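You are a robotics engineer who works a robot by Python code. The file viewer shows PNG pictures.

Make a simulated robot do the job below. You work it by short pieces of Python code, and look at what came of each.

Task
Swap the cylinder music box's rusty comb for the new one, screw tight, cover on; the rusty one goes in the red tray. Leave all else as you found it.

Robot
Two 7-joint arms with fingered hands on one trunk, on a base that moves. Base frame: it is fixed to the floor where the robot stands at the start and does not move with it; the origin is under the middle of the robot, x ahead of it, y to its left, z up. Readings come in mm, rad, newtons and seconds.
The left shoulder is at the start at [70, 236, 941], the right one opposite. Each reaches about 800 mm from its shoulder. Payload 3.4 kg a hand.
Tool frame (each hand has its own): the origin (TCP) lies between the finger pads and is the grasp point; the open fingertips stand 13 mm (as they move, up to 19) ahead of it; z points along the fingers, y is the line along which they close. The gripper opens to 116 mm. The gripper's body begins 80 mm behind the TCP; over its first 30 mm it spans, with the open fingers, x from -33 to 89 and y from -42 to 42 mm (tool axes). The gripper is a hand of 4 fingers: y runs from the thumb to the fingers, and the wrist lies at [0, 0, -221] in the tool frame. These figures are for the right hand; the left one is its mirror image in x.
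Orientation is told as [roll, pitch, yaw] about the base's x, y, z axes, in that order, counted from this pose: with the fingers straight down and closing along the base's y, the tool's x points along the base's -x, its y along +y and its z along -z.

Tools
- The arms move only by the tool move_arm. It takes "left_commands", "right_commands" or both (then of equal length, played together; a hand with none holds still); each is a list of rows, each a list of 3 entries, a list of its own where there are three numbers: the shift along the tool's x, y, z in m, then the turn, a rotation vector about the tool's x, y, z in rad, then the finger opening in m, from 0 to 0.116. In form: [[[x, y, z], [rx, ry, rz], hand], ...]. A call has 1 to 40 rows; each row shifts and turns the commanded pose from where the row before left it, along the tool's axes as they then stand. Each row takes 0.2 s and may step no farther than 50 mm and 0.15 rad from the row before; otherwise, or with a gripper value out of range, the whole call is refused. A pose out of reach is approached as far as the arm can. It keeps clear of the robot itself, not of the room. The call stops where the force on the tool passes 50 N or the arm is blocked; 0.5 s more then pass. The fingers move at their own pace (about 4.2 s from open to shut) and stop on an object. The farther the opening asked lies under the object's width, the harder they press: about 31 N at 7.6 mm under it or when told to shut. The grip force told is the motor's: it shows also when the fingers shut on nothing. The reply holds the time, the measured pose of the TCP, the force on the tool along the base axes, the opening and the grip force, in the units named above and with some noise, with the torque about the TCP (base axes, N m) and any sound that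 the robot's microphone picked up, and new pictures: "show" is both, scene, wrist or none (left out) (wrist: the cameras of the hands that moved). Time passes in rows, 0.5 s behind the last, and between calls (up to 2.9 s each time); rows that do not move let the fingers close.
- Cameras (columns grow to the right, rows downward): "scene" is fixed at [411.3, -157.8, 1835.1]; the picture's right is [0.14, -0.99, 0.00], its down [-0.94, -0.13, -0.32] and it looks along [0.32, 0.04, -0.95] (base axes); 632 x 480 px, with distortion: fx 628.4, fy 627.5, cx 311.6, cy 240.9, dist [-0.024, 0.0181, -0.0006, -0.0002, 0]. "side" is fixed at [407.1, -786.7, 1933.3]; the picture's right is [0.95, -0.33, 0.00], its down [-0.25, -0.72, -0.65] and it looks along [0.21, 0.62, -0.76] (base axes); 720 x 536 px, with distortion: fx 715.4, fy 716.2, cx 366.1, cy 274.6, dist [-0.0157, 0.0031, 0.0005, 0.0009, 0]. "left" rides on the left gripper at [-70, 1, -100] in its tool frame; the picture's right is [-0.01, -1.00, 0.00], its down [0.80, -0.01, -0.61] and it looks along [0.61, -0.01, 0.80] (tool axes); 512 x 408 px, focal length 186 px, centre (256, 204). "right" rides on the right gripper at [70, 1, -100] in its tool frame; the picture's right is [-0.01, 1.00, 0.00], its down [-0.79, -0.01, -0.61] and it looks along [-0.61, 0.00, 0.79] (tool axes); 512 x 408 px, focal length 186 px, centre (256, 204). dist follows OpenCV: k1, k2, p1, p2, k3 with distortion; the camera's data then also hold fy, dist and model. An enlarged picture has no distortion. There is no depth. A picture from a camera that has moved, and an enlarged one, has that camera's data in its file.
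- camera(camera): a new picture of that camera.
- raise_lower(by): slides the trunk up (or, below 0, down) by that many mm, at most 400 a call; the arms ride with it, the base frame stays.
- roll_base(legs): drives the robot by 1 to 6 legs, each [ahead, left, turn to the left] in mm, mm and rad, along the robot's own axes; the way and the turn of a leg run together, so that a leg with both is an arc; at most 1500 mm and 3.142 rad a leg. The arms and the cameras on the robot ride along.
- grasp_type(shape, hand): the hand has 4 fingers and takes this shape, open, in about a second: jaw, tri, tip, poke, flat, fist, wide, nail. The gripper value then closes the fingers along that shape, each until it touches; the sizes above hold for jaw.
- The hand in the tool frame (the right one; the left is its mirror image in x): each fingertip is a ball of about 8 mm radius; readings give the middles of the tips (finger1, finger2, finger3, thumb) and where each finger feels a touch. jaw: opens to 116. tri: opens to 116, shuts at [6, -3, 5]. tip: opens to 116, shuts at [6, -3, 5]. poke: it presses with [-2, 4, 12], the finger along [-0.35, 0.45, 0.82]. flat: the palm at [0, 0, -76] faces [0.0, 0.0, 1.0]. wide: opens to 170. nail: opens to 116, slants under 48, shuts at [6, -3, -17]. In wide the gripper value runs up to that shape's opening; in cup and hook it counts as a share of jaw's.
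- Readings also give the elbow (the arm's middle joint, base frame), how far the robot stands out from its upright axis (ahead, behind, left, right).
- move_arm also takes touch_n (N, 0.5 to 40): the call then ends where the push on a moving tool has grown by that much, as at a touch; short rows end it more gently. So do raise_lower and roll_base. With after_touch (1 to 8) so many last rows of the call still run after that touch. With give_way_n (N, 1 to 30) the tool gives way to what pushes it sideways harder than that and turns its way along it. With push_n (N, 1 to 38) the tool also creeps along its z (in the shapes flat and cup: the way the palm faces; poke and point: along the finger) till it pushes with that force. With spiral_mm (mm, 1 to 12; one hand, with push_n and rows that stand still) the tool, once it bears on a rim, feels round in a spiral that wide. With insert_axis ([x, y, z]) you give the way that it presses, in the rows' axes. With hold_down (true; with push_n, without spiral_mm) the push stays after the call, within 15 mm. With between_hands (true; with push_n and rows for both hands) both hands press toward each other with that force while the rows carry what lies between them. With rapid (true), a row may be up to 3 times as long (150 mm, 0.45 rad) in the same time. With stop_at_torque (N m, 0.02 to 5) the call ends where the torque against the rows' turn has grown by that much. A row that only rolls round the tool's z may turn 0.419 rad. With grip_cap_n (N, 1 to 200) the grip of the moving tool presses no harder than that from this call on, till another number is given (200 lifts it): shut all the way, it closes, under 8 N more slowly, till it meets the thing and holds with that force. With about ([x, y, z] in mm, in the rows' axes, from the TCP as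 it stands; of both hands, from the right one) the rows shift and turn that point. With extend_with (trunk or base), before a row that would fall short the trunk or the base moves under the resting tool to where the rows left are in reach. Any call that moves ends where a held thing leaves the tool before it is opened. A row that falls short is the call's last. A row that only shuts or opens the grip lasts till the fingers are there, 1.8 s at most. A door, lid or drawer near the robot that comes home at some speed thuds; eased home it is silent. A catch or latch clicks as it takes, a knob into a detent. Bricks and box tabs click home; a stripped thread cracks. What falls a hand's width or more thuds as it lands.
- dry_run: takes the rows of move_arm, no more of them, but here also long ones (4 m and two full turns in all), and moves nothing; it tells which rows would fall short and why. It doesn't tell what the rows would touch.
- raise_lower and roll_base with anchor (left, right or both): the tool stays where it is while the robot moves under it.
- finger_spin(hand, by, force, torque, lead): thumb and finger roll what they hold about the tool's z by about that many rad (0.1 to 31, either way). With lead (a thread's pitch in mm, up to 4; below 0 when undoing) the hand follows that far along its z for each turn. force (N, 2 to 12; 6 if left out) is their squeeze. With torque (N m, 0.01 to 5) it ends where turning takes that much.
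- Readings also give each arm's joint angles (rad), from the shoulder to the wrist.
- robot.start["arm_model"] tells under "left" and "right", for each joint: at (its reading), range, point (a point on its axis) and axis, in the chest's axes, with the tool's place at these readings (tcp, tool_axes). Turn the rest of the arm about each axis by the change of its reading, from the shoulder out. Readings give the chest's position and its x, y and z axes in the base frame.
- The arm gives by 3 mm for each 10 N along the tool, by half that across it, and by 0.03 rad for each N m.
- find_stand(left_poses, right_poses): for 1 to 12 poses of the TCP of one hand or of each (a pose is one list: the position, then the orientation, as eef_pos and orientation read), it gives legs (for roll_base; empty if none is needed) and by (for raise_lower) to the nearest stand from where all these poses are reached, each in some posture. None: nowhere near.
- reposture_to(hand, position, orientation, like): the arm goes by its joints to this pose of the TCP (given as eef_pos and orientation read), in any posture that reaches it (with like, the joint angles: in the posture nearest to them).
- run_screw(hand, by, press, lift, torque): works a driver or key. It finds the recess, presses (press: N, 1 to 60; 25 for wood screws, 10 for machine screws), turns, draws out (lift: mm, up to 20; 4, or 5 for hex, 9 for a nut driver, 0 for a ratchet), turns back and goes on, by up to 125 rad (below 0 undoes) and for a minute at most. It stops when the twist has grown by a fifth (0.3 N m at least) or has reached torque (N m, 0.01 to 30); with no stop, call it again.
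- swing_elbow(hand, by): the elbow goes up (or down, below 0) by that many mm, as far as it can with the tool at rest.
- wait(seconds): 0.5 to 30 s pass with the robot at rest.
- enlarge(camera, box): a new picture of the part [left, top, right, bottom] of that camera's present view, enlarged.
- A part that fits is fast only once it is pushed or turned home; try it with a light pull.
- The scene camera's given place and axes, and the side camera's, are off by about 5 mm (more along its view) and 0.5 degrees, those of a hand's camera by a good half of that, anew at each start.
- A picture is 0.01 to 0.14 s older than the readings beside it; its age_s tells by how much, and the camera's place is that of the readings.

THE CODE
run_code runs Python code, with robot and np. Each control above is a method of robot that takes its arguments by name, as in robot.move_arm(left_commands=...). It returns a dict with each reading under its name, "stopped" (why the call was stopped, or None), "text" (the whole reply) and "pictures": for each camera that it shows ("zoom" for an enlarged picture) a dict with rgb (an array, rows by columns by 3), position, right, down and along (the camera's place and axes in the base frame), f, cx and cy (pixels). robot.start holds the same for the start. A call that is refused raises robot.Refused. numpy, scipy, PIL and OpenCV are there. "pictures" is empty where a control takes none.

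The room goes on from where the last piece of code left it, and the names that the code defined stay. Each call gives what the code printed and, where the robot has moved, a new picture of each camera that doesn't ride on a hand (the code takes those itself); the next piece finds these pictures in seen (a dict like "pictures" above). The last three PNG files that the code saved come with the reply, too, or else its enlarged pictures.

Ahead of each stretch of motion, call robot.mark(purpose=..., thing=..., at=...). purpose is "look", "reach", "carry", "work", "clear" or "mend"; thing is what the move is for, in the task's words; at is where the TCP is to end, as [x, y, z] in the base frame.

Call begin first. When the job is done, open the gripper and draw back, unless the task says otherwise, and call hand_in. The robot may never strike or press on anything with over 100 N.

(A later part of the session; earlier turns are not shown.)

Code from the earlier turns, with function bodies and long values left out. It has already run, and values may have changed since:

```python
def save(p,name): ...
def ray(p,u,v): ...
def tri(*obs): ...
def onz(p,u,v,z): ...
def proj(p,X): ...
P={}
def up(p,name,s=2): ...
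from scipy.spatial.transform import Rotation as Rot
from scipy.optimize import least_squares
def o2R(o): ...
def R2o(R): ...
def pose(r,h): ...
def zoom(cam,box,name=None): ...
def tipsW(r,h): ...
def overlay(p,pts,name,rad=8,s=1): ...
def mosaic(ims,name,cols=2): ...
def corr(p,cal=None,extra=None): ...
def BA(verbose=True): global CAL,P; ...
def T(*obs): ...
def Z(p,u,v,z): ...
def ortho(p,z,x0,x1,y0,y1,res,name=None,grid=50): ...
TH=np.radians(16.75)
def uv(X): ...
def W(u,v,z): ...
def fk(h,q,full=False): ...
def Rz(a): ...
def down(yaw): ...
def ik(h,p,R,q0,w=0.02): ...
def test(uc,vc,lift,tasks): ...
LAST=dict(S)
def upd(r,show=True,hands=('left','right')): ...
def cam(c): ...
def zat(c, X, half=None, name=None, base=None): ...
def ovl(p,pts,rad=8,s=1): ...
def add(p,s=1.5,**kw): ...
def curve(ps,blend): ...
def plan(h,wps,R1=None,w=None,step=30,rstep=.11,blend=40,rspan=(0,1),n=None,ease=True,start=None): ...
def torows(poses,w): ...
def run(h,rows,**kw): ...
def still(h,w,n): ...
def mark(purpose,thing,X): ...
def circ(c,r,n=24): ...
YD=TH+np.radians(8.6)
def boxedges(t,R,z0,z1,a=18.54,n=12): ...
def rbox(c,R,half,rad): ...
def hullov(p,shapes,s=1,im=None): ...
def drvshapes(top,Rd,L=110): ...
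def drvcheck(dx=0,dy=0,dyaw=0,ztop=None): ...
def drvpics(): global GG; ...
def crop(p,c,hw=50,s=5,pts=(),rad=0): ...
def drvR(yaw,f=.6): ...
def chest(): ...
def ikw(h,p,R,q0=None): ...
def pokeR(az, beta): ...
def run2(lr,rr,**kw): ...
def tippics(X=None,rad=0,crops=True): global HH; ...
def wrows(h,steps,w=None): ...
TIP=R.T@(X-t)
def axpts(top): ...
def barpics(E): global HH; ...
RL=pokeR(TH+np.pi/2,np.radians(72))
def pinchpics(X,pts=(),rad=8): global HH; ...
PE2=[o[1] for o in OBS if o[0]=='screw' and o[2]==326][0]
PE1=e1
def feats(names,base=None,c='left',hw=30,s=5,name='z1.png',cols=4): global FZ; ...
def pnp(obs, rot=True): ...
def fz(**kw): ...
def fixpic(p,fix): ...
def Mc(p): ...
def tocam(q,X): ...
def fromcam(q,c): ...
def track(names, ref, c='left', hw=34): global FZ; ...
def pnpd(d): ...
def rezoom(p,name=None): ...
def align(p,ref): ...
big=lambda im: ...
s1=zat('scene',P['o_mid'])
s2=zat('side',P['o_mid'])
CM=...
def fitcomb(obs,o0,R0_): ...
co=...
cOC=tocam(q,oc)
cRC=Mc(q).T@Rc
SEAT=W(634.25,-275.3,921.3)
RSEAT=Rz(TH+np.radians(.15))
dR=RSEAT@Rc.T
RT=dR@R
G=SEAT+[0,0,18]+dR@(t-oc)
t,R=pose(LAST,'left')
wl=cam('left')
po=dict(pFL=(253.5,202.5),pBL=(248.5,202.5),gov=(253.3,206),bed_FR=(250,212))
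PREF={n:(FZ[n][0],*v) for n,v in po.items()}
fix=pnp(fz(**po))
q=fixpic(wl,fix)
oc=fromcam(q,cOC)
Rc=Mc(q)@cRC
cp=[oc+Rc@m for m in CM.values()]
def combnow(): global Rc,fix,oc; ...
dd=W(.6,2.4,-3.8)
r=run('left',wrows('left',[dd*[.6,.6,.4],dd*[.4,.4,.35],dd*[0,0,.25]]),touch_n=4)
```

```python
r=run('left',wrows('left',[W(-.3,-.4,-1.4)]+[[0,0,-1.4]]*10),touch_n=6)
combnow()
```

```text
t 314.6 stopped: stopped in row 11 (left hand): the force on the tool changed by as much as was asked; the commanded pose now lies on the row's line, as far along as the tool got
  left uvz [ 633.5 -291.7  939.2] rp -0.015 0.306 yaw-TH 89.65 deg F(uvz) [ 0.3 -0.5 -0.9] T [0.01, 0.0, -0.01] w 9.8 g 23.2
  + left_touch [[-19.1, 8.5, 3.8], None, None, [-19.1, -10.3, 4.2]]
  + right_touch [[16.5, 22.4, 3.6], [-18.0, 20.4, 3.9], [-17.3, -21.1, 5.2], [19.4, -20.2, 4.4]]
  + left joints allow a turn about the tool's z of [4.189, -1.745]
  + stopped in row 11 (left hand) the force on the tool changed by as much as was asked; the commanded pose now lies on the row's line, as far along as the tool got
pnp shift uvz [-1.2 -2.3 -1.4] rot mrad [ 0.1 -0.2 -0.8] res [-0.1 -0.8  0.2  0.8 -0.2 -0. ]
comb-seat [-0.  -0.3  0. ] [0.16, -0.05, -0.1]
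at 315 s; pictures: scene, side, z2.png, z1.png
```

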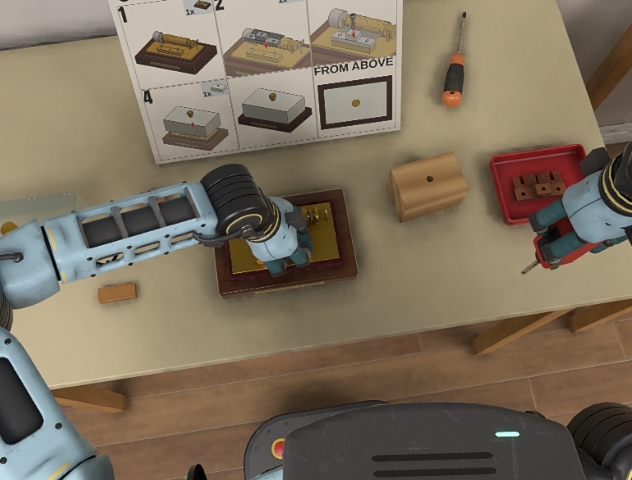

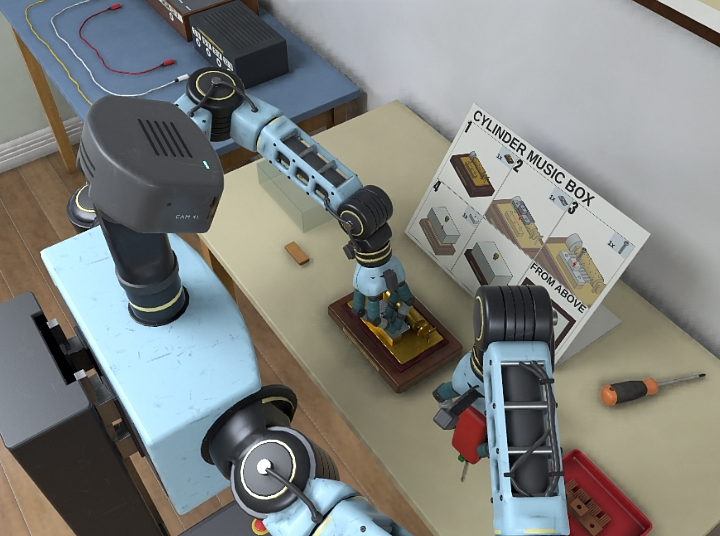

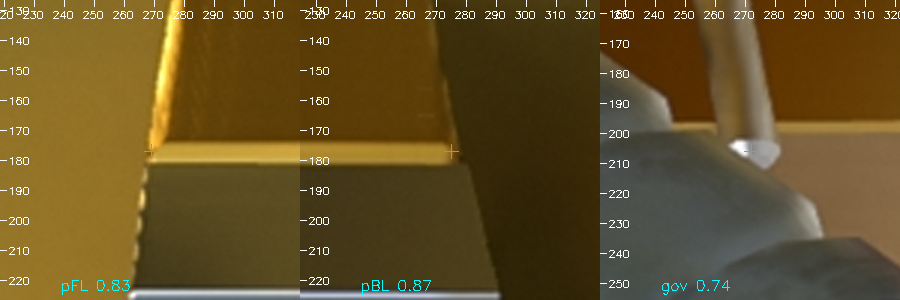

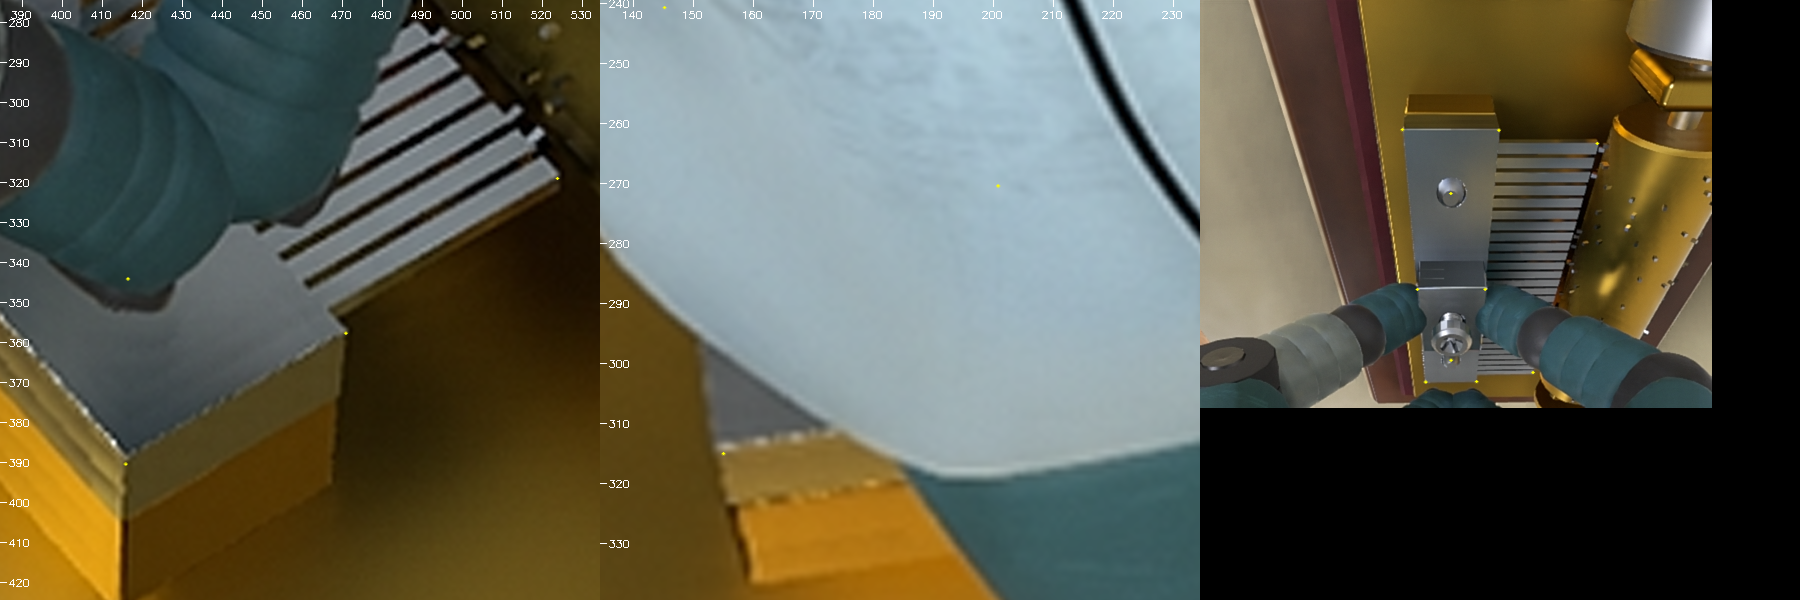

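```python
t,R=pose(LAST,'left')
GW_=W(640,-70,1005)
mark('clear','new comb',GW_)
r=run('left',still('left',0.026,2))
rows=plan('left',[t+[0,0,62],GW_],RL,step=30,blend=38)
for i,row in enumerate(rows):
    if i>=3: row[2]=0.042
r=run('left',rows)
X0=W(634.3,-275.3,942.3)
HH=[zat('scene',X0),zat('side',X0),zat('left',X0)]
mosaic([ovl(h,[],0) for h in HH],'z1.png');mosaic([crop(h,proj(corr(h),X0),hw=45,s=5,pts=[X0]) for h in HH],'z2.png',3)
```

```text
t 315.9 stopped: None
  left uvz [ 633.7 -291.6  939.7] rp -0.015 0.307 yaw-TH 89.71 deg F(uvz) [ 1.3 -0.1  0.4] T [-0.02, 0.01, -0.02] w 25.8 g 0.0
  + left_mean force [-0.27, -0.02, 0.11]
  + left_touch [None, None, None, [-23.6, -22.2, 14.2]]
  + right_mean force [-0.04, 0.21, -3.07]
  + right_touch [[16.7, 22.2, 3.9], [-17.8, 21.1, 4.5], [-17.3, -21.0, 4.7], [18.9, -19.6, 3.9]]
  + left joints allow a turn about the tool's z of [4.189, -1.745]
t 318.9 stopped: None
  left uvz [ 638.7  -71.  1006.2] rp -0.001 0.319 yaw-TH 90.05 deg F(uvz) [-0.7  0.6  0. ] T [0.01, 0.01, -0.03] w 41.2 g 0.1
  + right_touch [[16.8, 21.7, 3.3], [-18.1, 20.7, 4.1], [-16.7, -21.1, 5.0], [18.7, -20.2, 4.4]]
  + left joints allow a turn about the tool's z of [3.665, -2.269]
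at 319 s; pictures: scene, side, z1.png, z2.png
```

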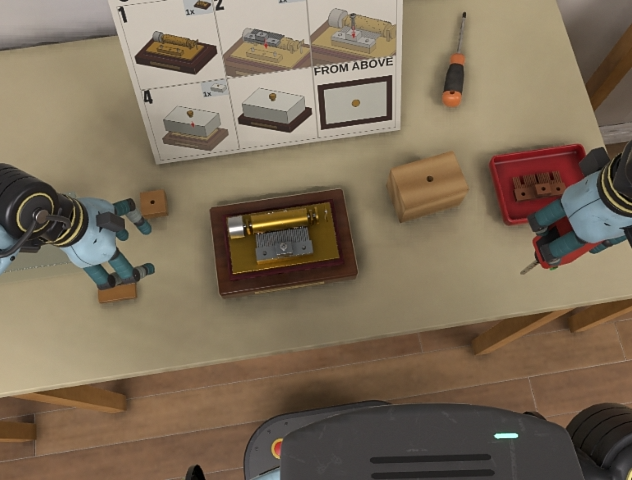

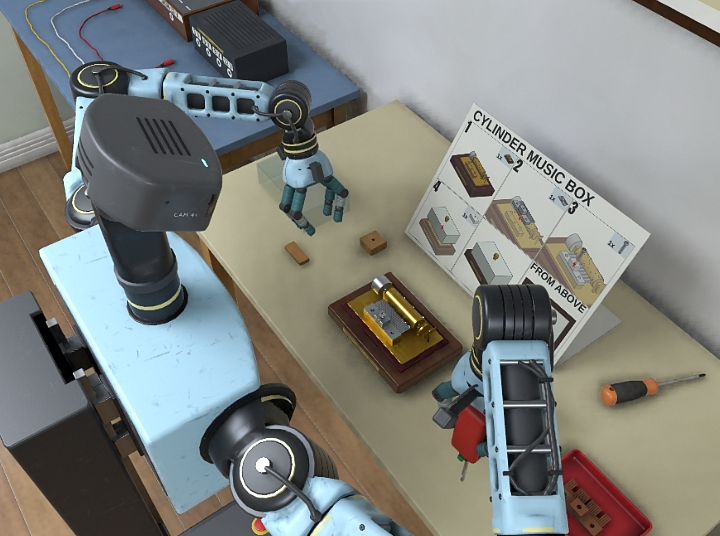

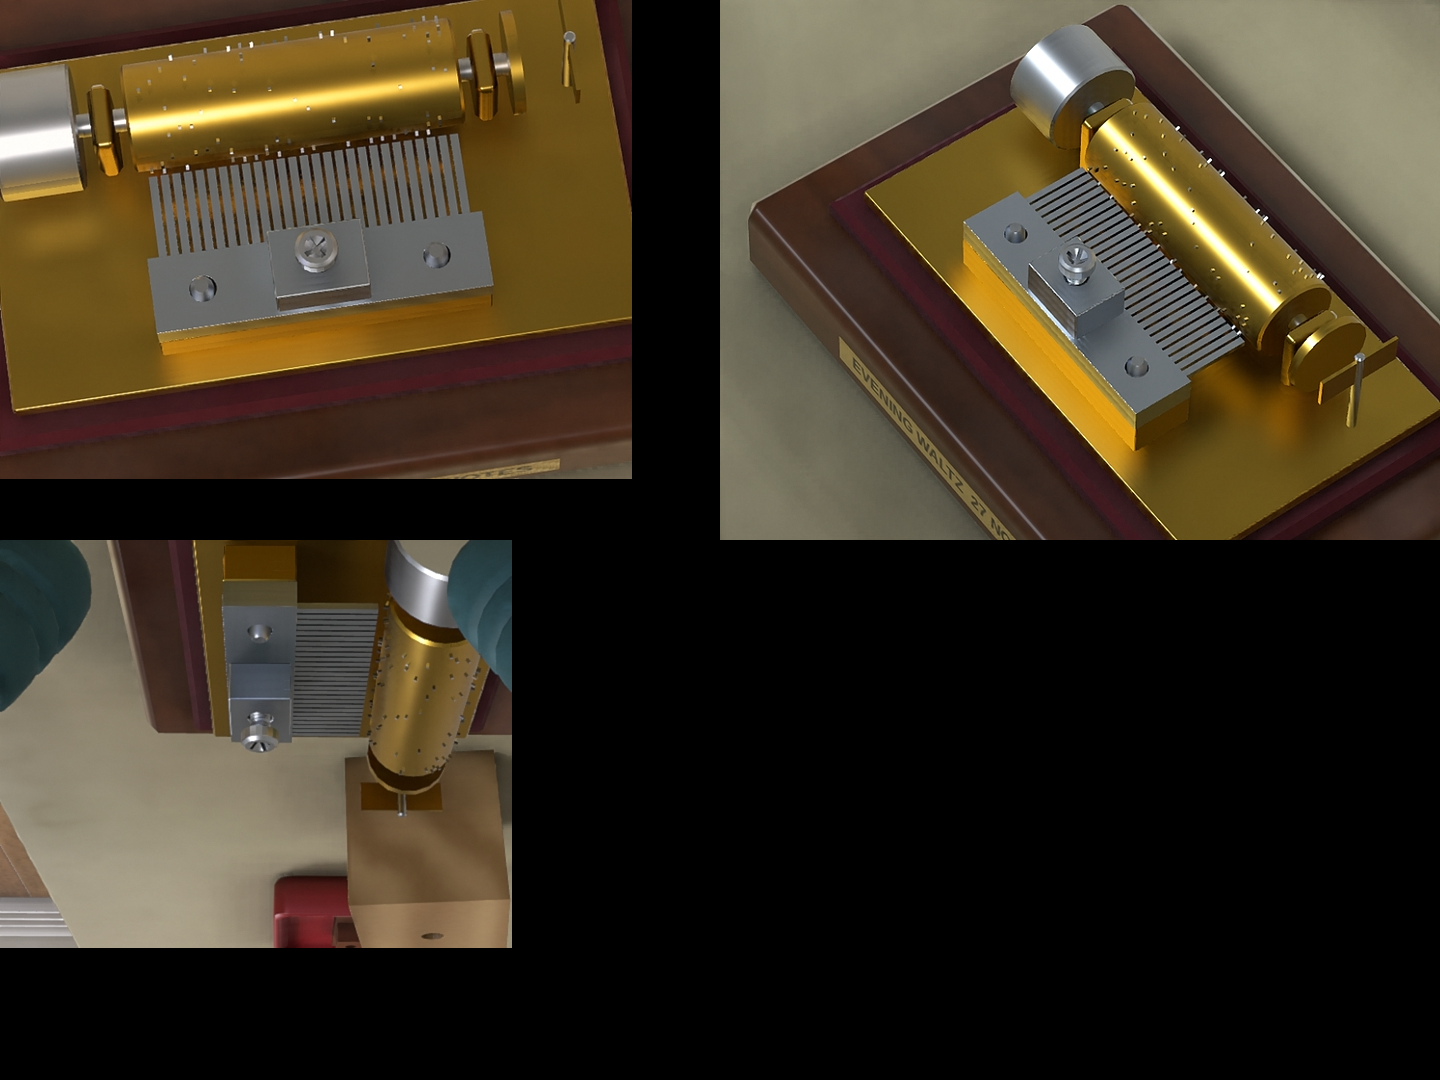

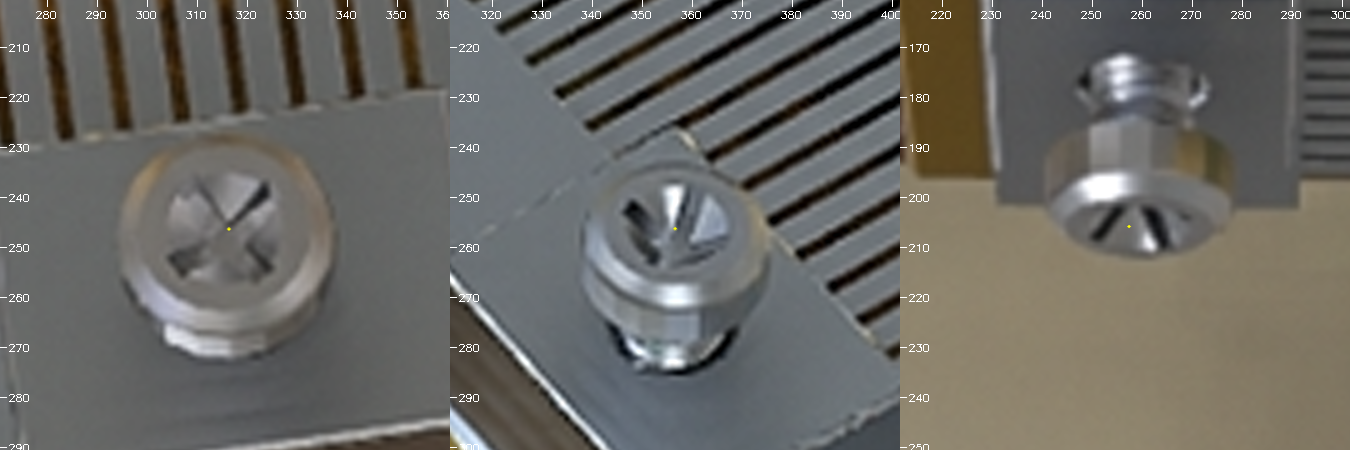

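```python
Xh=W(634.3,-275.2,942.3);LOFF=np.array([259.5,205.5])-proj(corr(HH[2]),Xh);print(LOFF)
t,R=pose(LAST,'right');tp=t+R@TIP
HH=[zat('scene',tp+[0,0,30]),zat('side',tp+[0,0,30]),zat('right',tp)]
mosaic([ovl(h,axpts([-1,1.5,4]),0) for h in HH],'z1.png');mosaic([crop(h,proj(corr(h),tp),hw=45,s=5,pts=[tp]) for h in HH],'z2.png',3)
```

```text
[ 2.2 -0.1]
at 319 s; pictures: z1.png, z2.png
```

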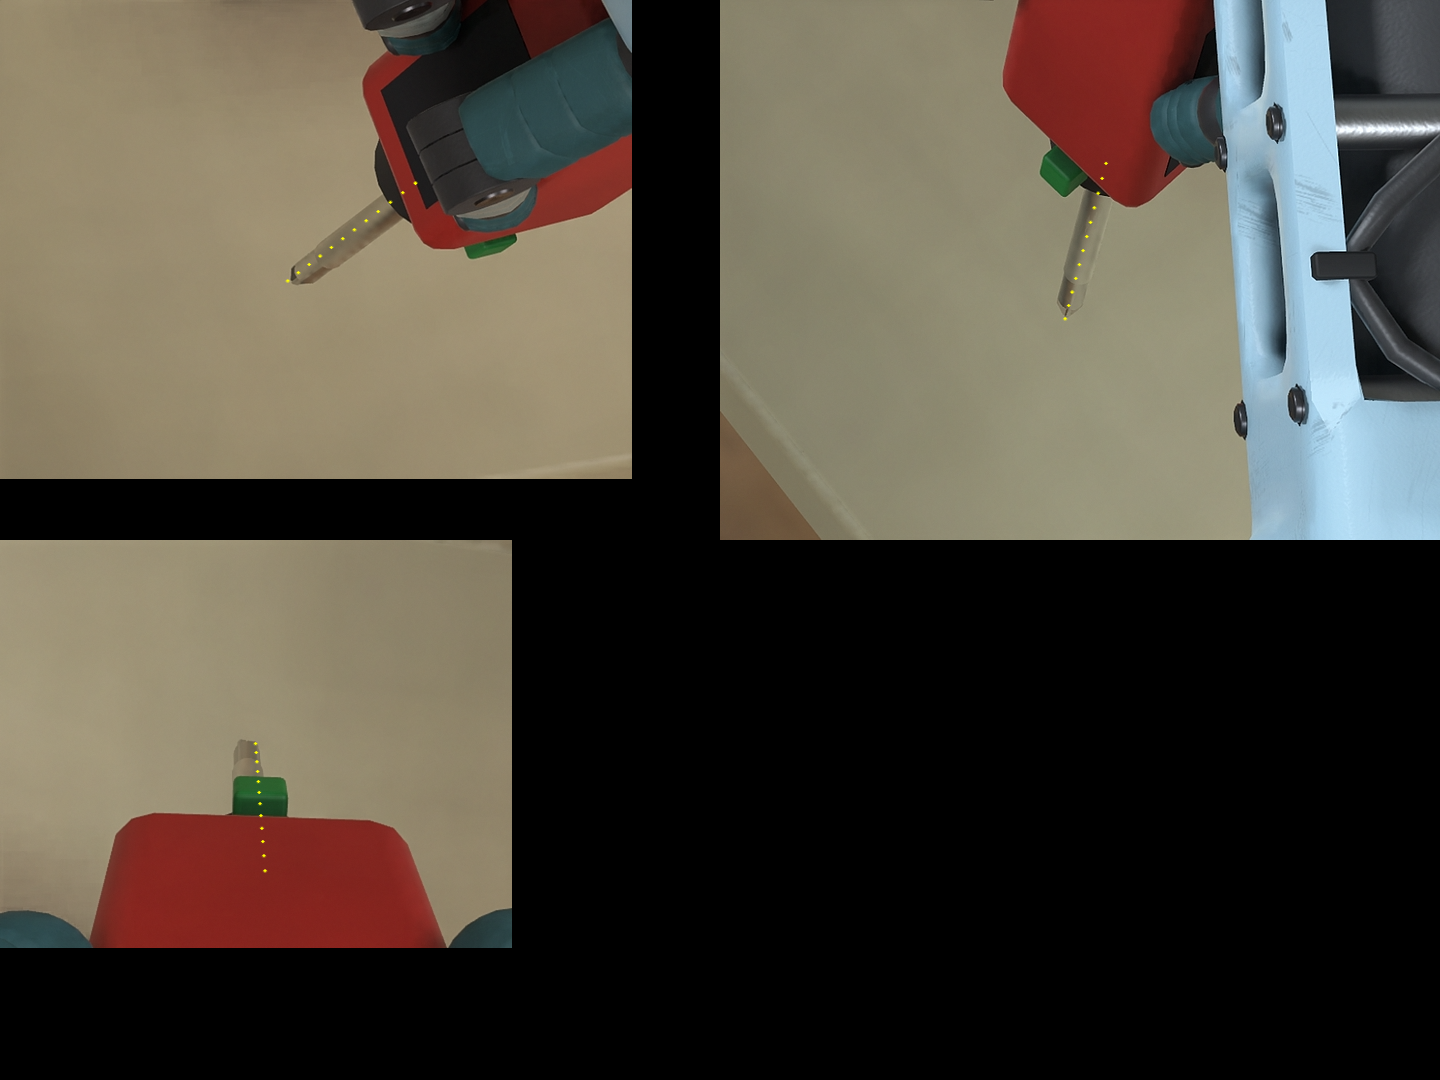

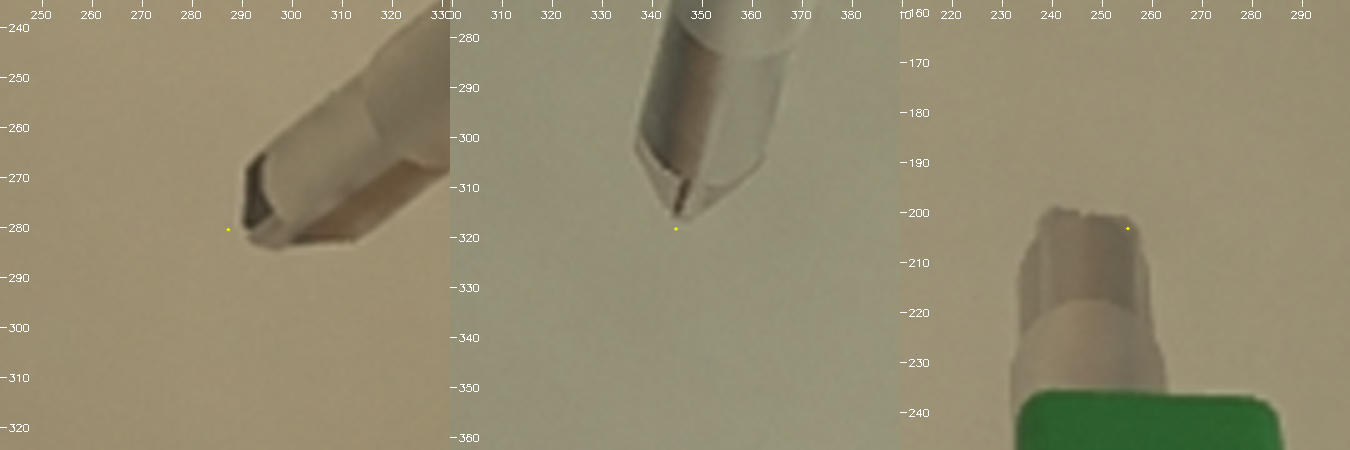

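```python
X,er=T((HH[0],294,281),(HH[1],347,314),(HH[2],245,201));TIP=R.T@(X-t);print(TIP,er)
TIP[2]=169.5
AX=TIP-[-1,.8,4];AX/=np.linalg.norm(AX)
RS=drvR(TH+np.radians(15),.75);G=Xh+[0,0,10]-RS@TIP
mark('reach','screw',G-[0,0,5])
r=run('right',plan('right',[G+[0,0,34],G],RS,step=30,blend=34));print(r['right_joint angles'])
def tippics(X):
    global HH
    t,R=pose(LAST,'right');tp=t+R@TIP
    HH=[zat('scene',tp+[0,0,20]),zat('side',tp+[0,0,20]),zat('left',tp+[0,0,20]),zat('right',tp)]
    mosaic([ovl(h,[X+[0,0,z] for z in range(0,90,10)],0) for h in HH],'z1.png');print('tip-target uvz',uv(tp-X))
    mosaic([crop(h,proj(corr(h),(tp+X)/2),hw=44,s=5,pts=[X]) for h in HH],'z2.png',4)
tippics(Xh)
```

```text
[ -4.9  -0.6 167.5] [0.71, 1.06, 1.43]
t 322.9 stopped: None
  right uvz [ 633.4 -273.4 1122.5] rp 0.005 0.016 yaw-TH 14.99 deg F(uvz) [ 0.   0.7 -3.3] T [0.02, 0.02, 0.01] w 37.3 g 30.8
  + right_touch [[17.4, 21.4, 4.3], [-18.1, 20.2, 4.3], [-17.0, -20.4, 4.7], [19.4, -19.4, 4.6]]
  + right joints allow a turn about the tool's z of [3.84, -2.443]
[1.869, 0.126, -1.518, 1.47, 1.873, -1.688, -0.461]
tip-target uvz [ 1.1  2.5 10.6]
at 323 s; pictures: scene, side, z1.png, z2.png
```

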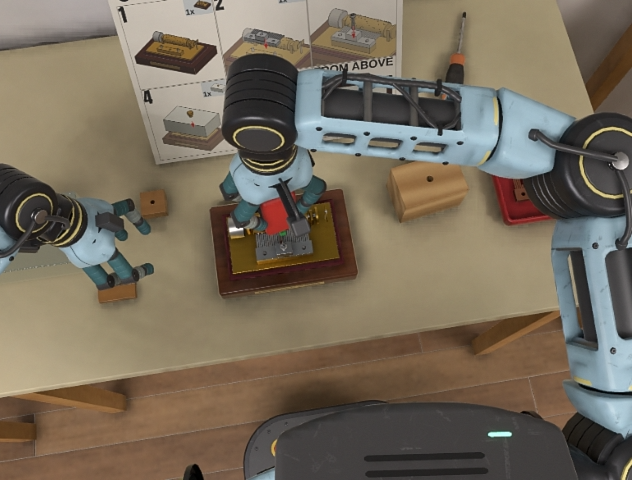

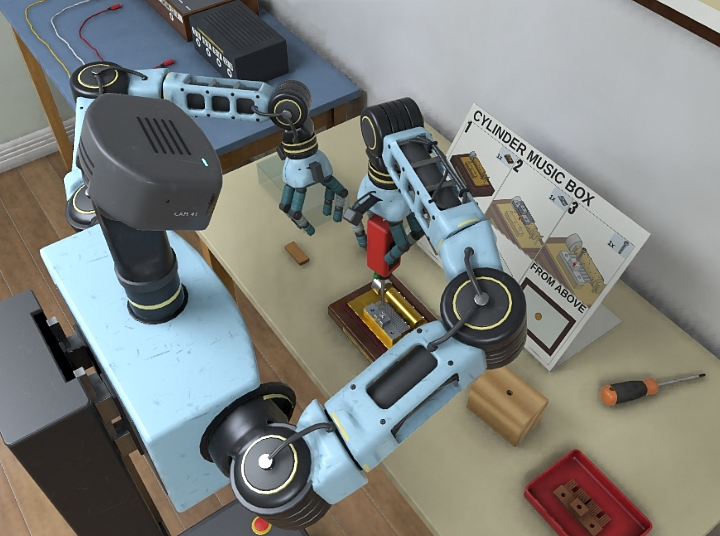

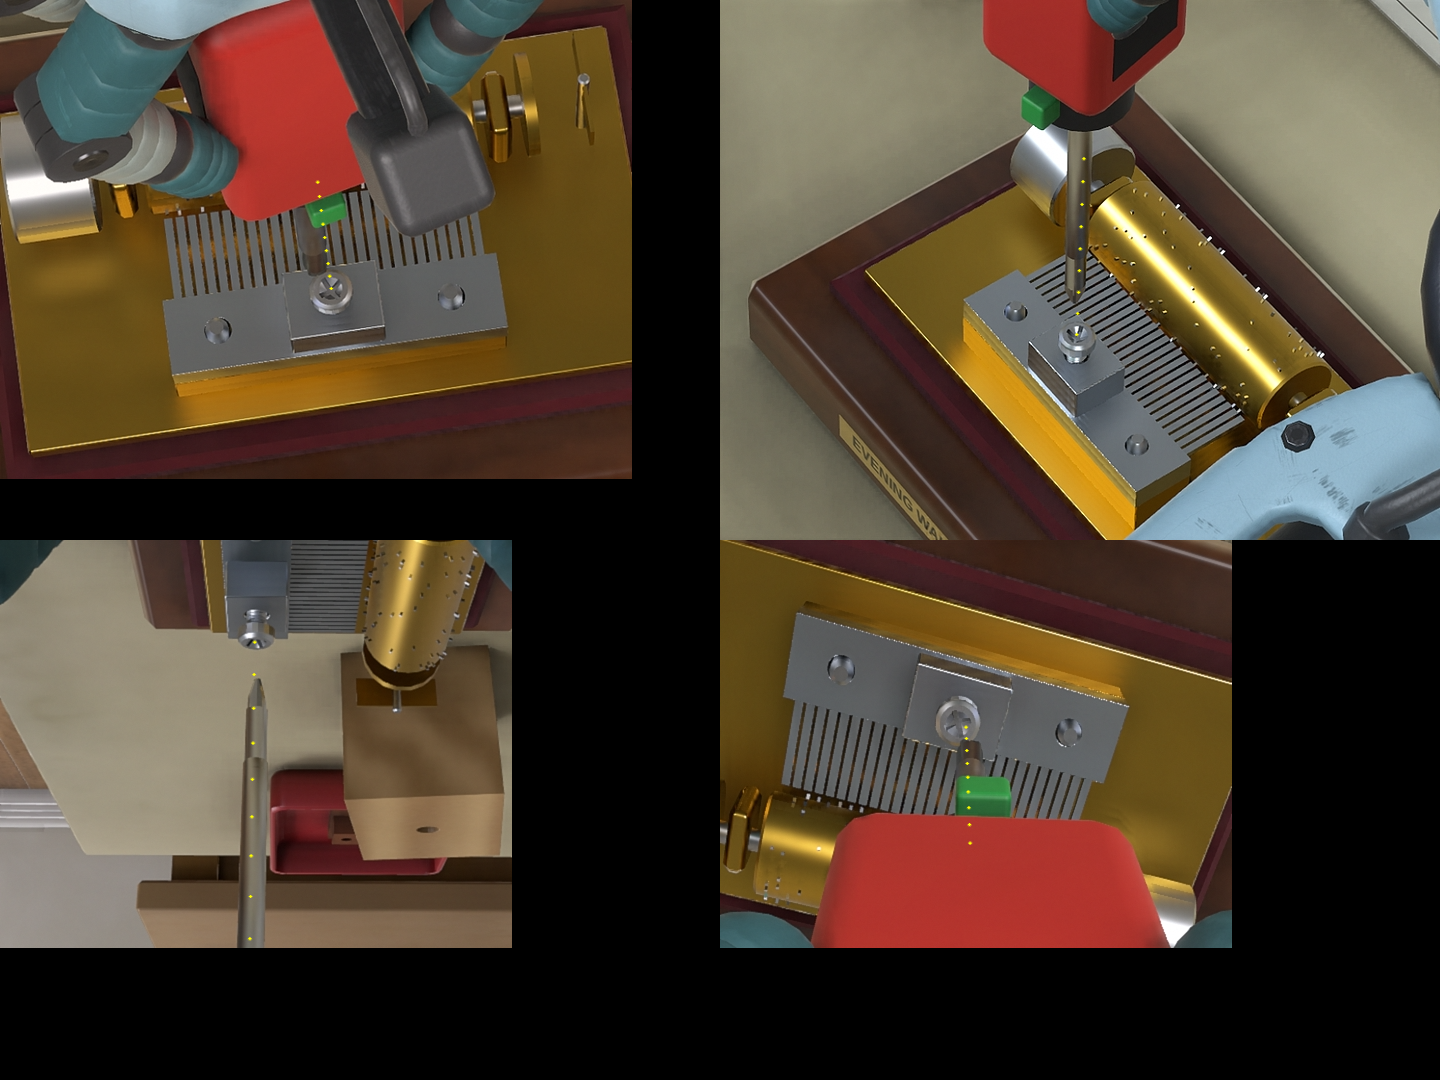

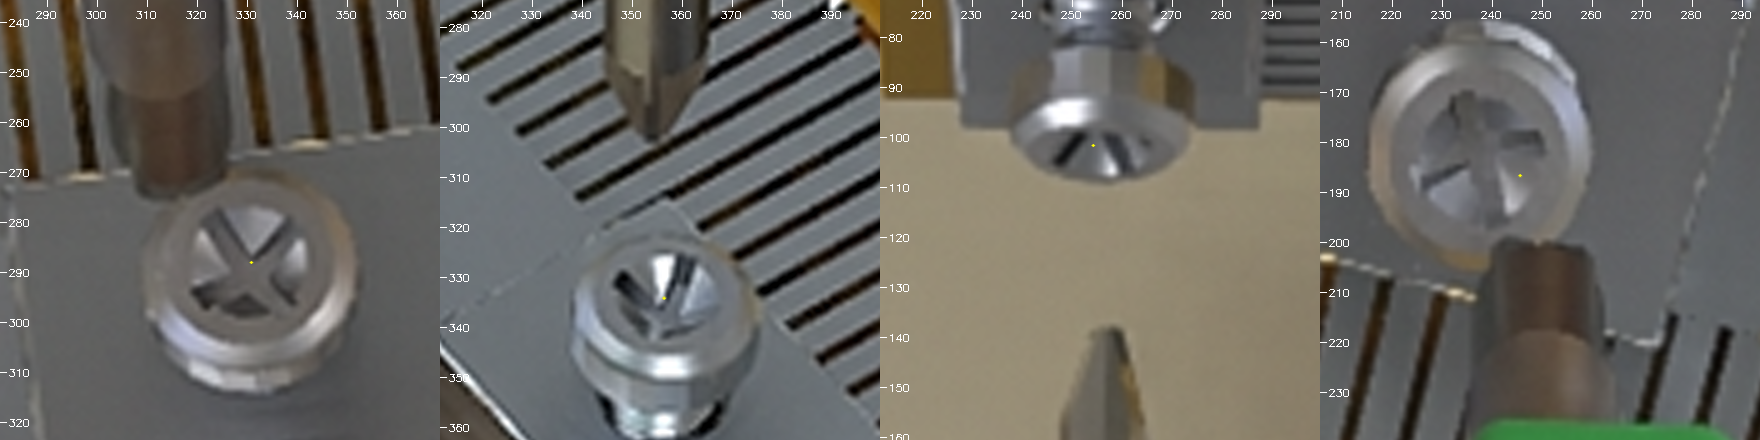

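```python
X,er=T((HH[0],317.5,272),(HH[1],354.5,301.5),(HH[2],257.5-2.2,138));off=X-Xh;print(uv(off),er)
dd=-off*[.9,.9,0]+[0,0,5-off[2]]
r=run('right',wrows('right',[dd*.55,dd*.45]))
tippics(Xh)
```

```text
[ 0.6  2.6 12.3] [0.12, 0.15, 0.08]
t 323.7 stopped: None
  right uvz [ 633.4 -276.2 1116.1] rp 0.005 0.016 yaw-TH 15.11 deg F(uvz) [-0.5 -1.1 -3.2] T [0.01, 0.03, 0.03] w 37.3 g 31.2
  + right_touch [[16.9, 21.7, 3.7], [-17.7, 21.3, 4.1], [-16.8, -21.5, 5.3], [18.8, -20.3, 4.0]]
  + right joints allow a turn about the tool's z of [3.84, -2.443]
tip-target uvz [ 1.1 -0.2  4.2]
at 324 s; pictures: scene, side, z1.png, z2.png
```

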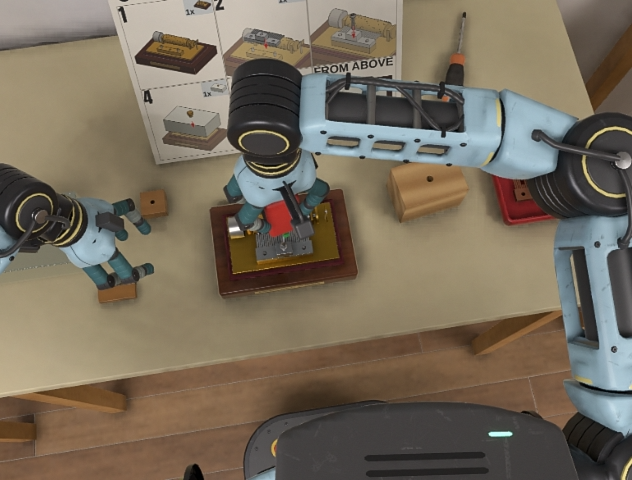

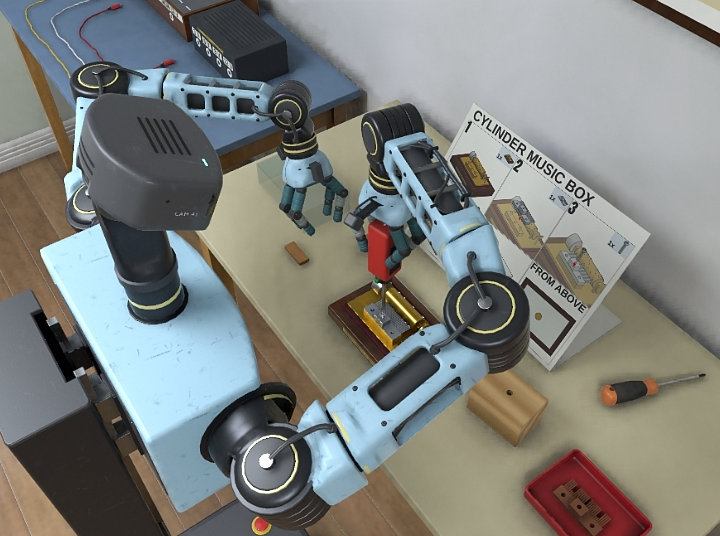

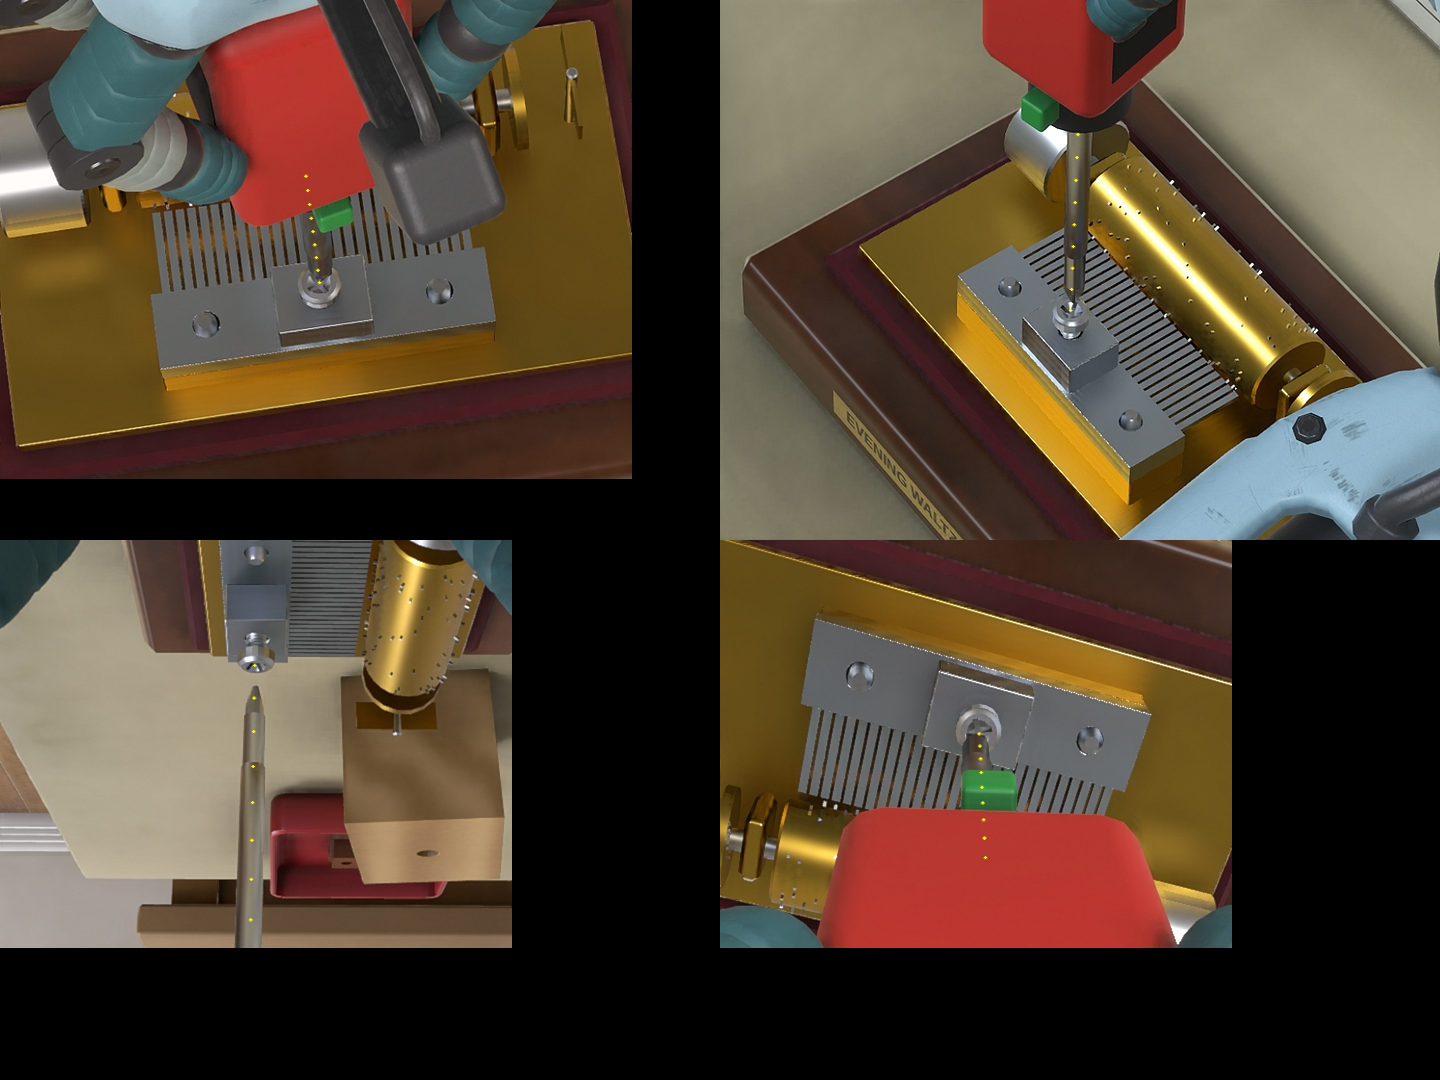

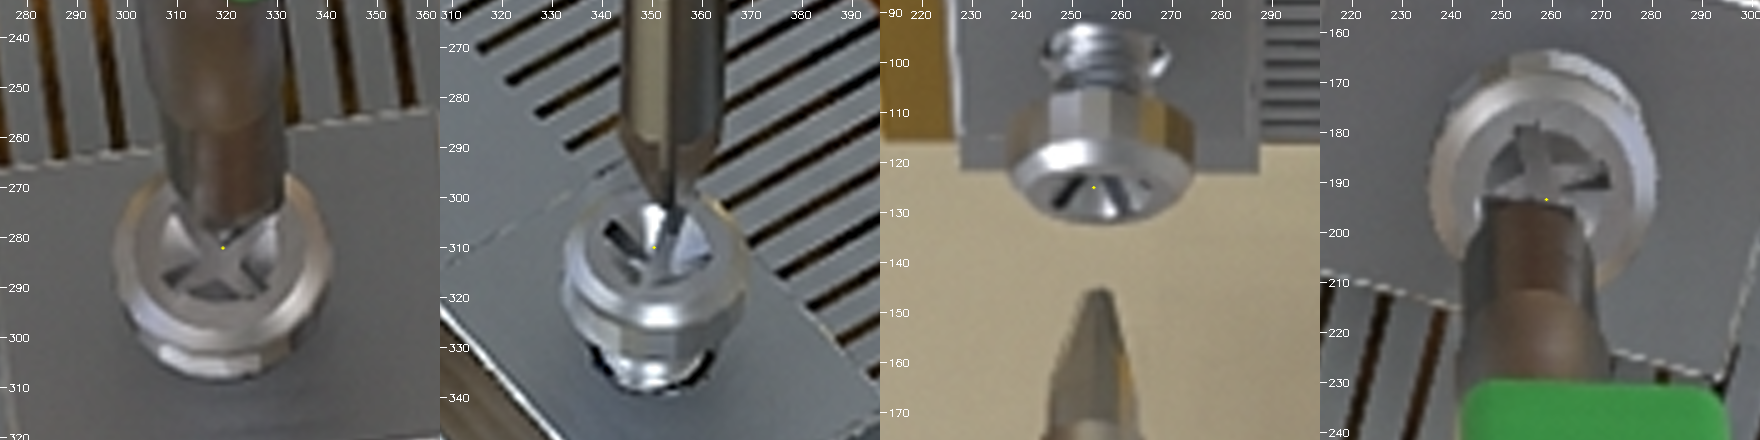

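```python
t,R=pose(LAST,'right')
mark('work','screw',t-[0,0,14])
r=upd(robot.run_screw(hand='right',by=110,press=15,lift=4),hands=('right',));print(r['right_fingertips'])
tippics(P['screw'])
```

```text
t 344.6 stopped: the twist has grown
  right uvz [ 636.1 -275.2 1102.6] rp 0.014 0.039 yaw-TH 17.28 deg F(uvz) [-0.5 -1.  -3.9] T [0.02, -0.02, 0.24] w 38.1 g 30.8
  + right_touch [[18.0, 21.5, 4.3], [-16.6, 22.2, 3.8], [-18.2, -19.9, 4.0], [18.0, -20.4, 3.9]]
  + heard click
  + turned 0.0
[[19.3, 25.7, 3.4], [-19.4, 26.7, 4.3], [-18.5, -23.9, 4.7], [17.7, -25.3, 2.9]]
tip-target uvz [-0.7  1.1 -4.3]
at 345 s; pictures: scene, side, z1.png, z2.png
```

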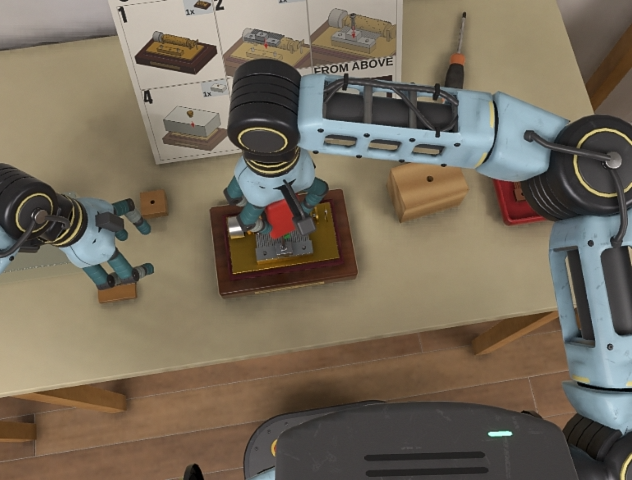

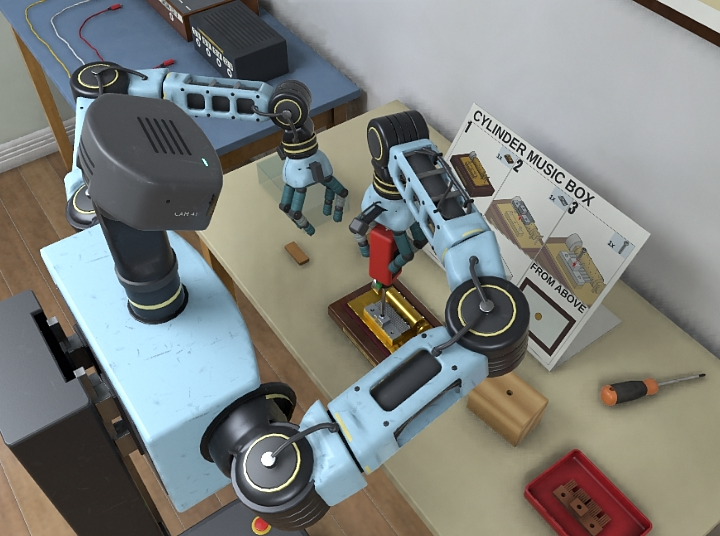

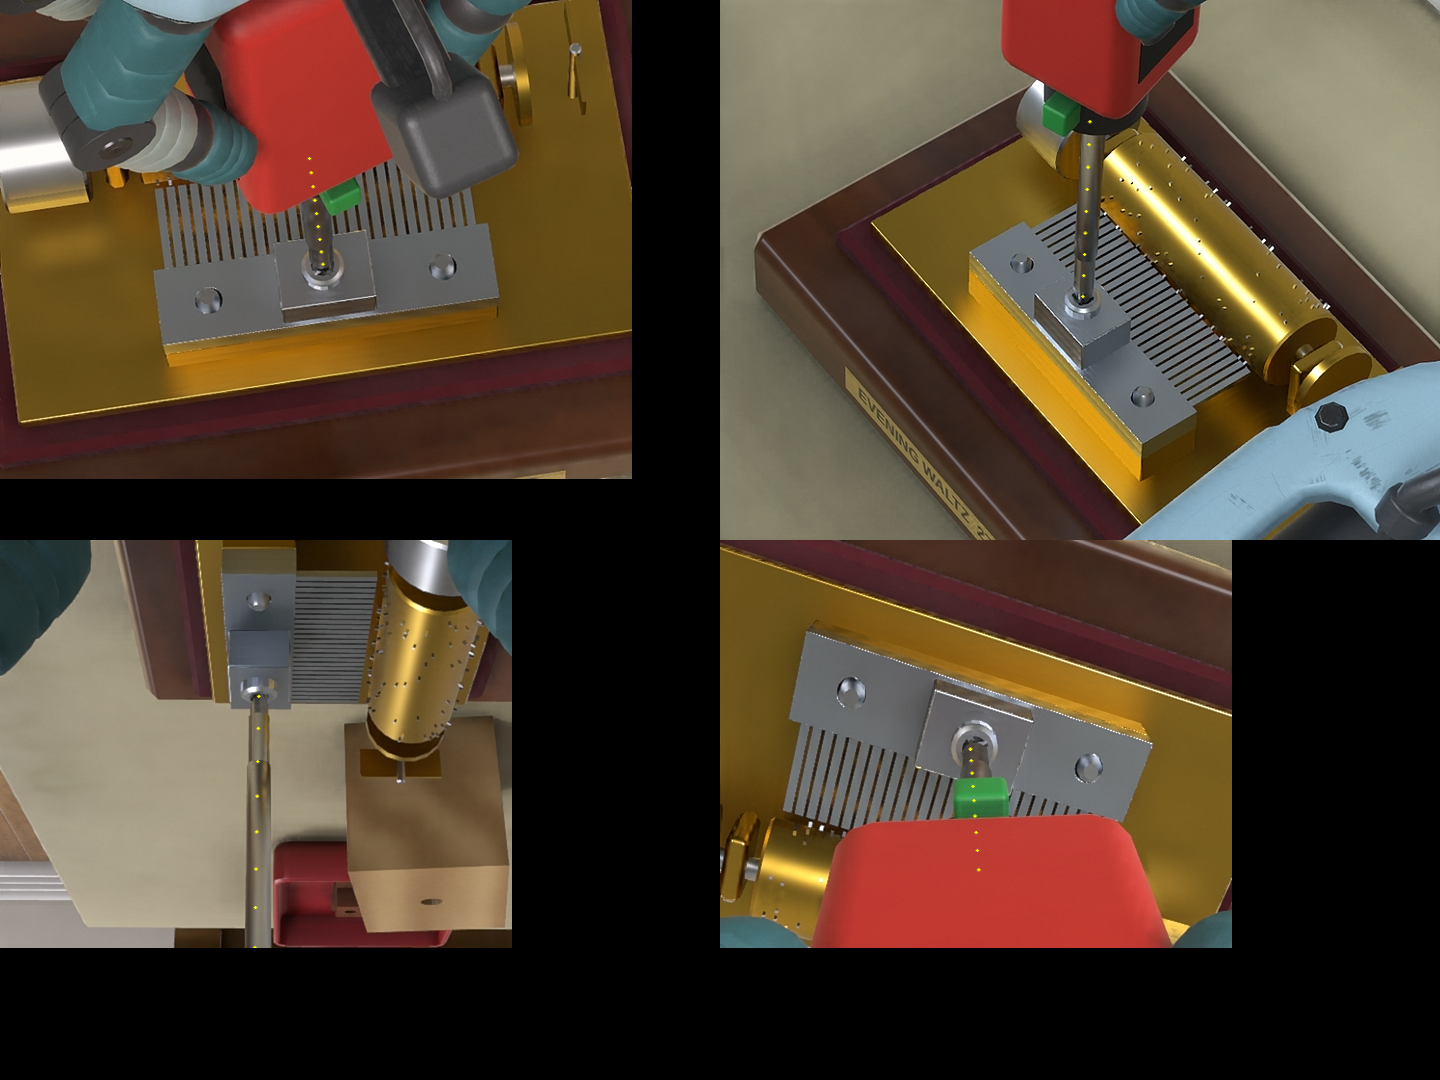

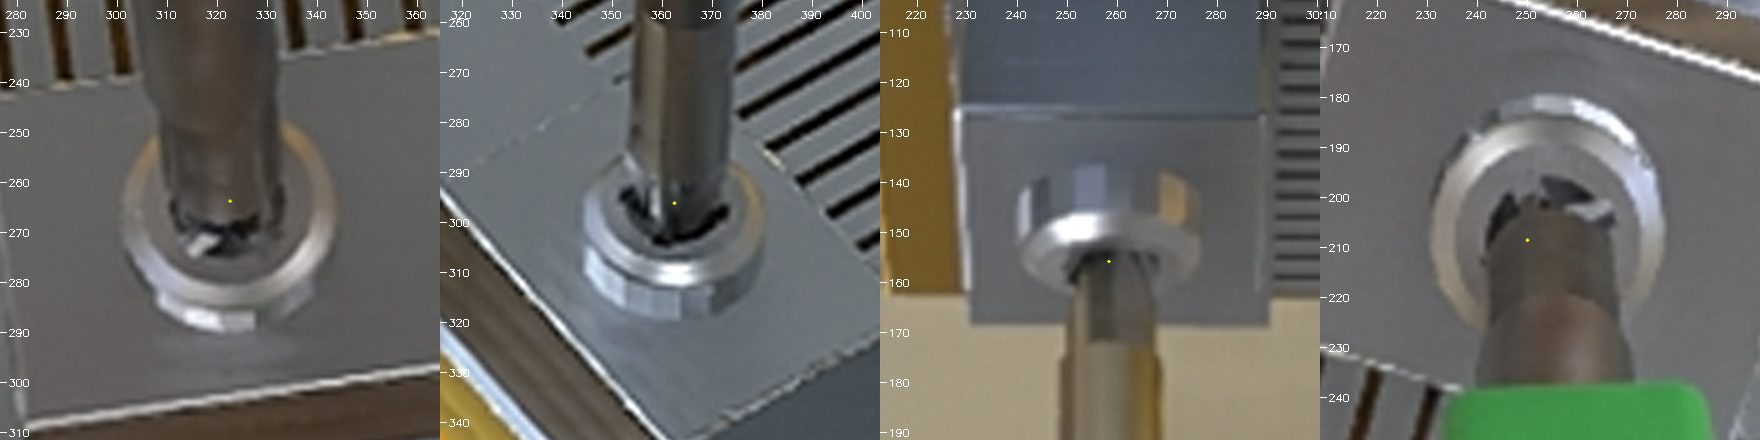

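```python
t,R=pose(LAST,'right')
HOLE=W(713.5,-517.1,930.3)
RS=drvR(YD-np.radians(1),1.0);G=HOLE+[0,0,14]-RS@TIP
mark('carry','electric screwdriver',G-[0,0,79])
rows=wrows('right',[[0,0,1.5],[0,0,3],[0,0,5]])+plan('right',[t+[0,0,48],G+[0,0,34],G],RS,step=28,blend=30,start=(t+[0,0,9.5],R))
r=run('right',rows);print(r['right_fingertips'])
tippics(HOLE)
v1=zat('scene',P['screw']);v2=zat('side',P['screw']);v3=zat('left',P['screw'])
mosaic([crop(h,proj(corr(h),P['screw']),hw=55,s=4,pts=[P['screw']]) for h in(PE1,PE2,v1,v2)],'z3.png',4)
```

```text
t 349.5 stopped: None
  right uvz [ 711.9 -518.  1114.1] rp 0.004 0.020 yaw-TH 7.09 deg F(uvz) [ 0.2  0.1 -3.2] T [-0.01, -0.02, -0.02] w 37.9 g 31.0
  + right_touch [[17.7, 22.0, 3.8], [-18.7, 22.0, 4.4], [-18.4, -19.3, 3.3], [18.3, -19.7, 2.9]]
  + right joints allow a turn about the tool's z of [3.84, -2.094]
[[19.3, 25.7, 3.4], [-19.4, 26.7, 4.3], [-18.7, -24.8, 4.1], [18.9, -24.9, 3.0]]
tip-target uvz [-0.1 -0.7 14.2]
at 349 s; pictures: scene, side, z1.png, z2.png, z3.png
```

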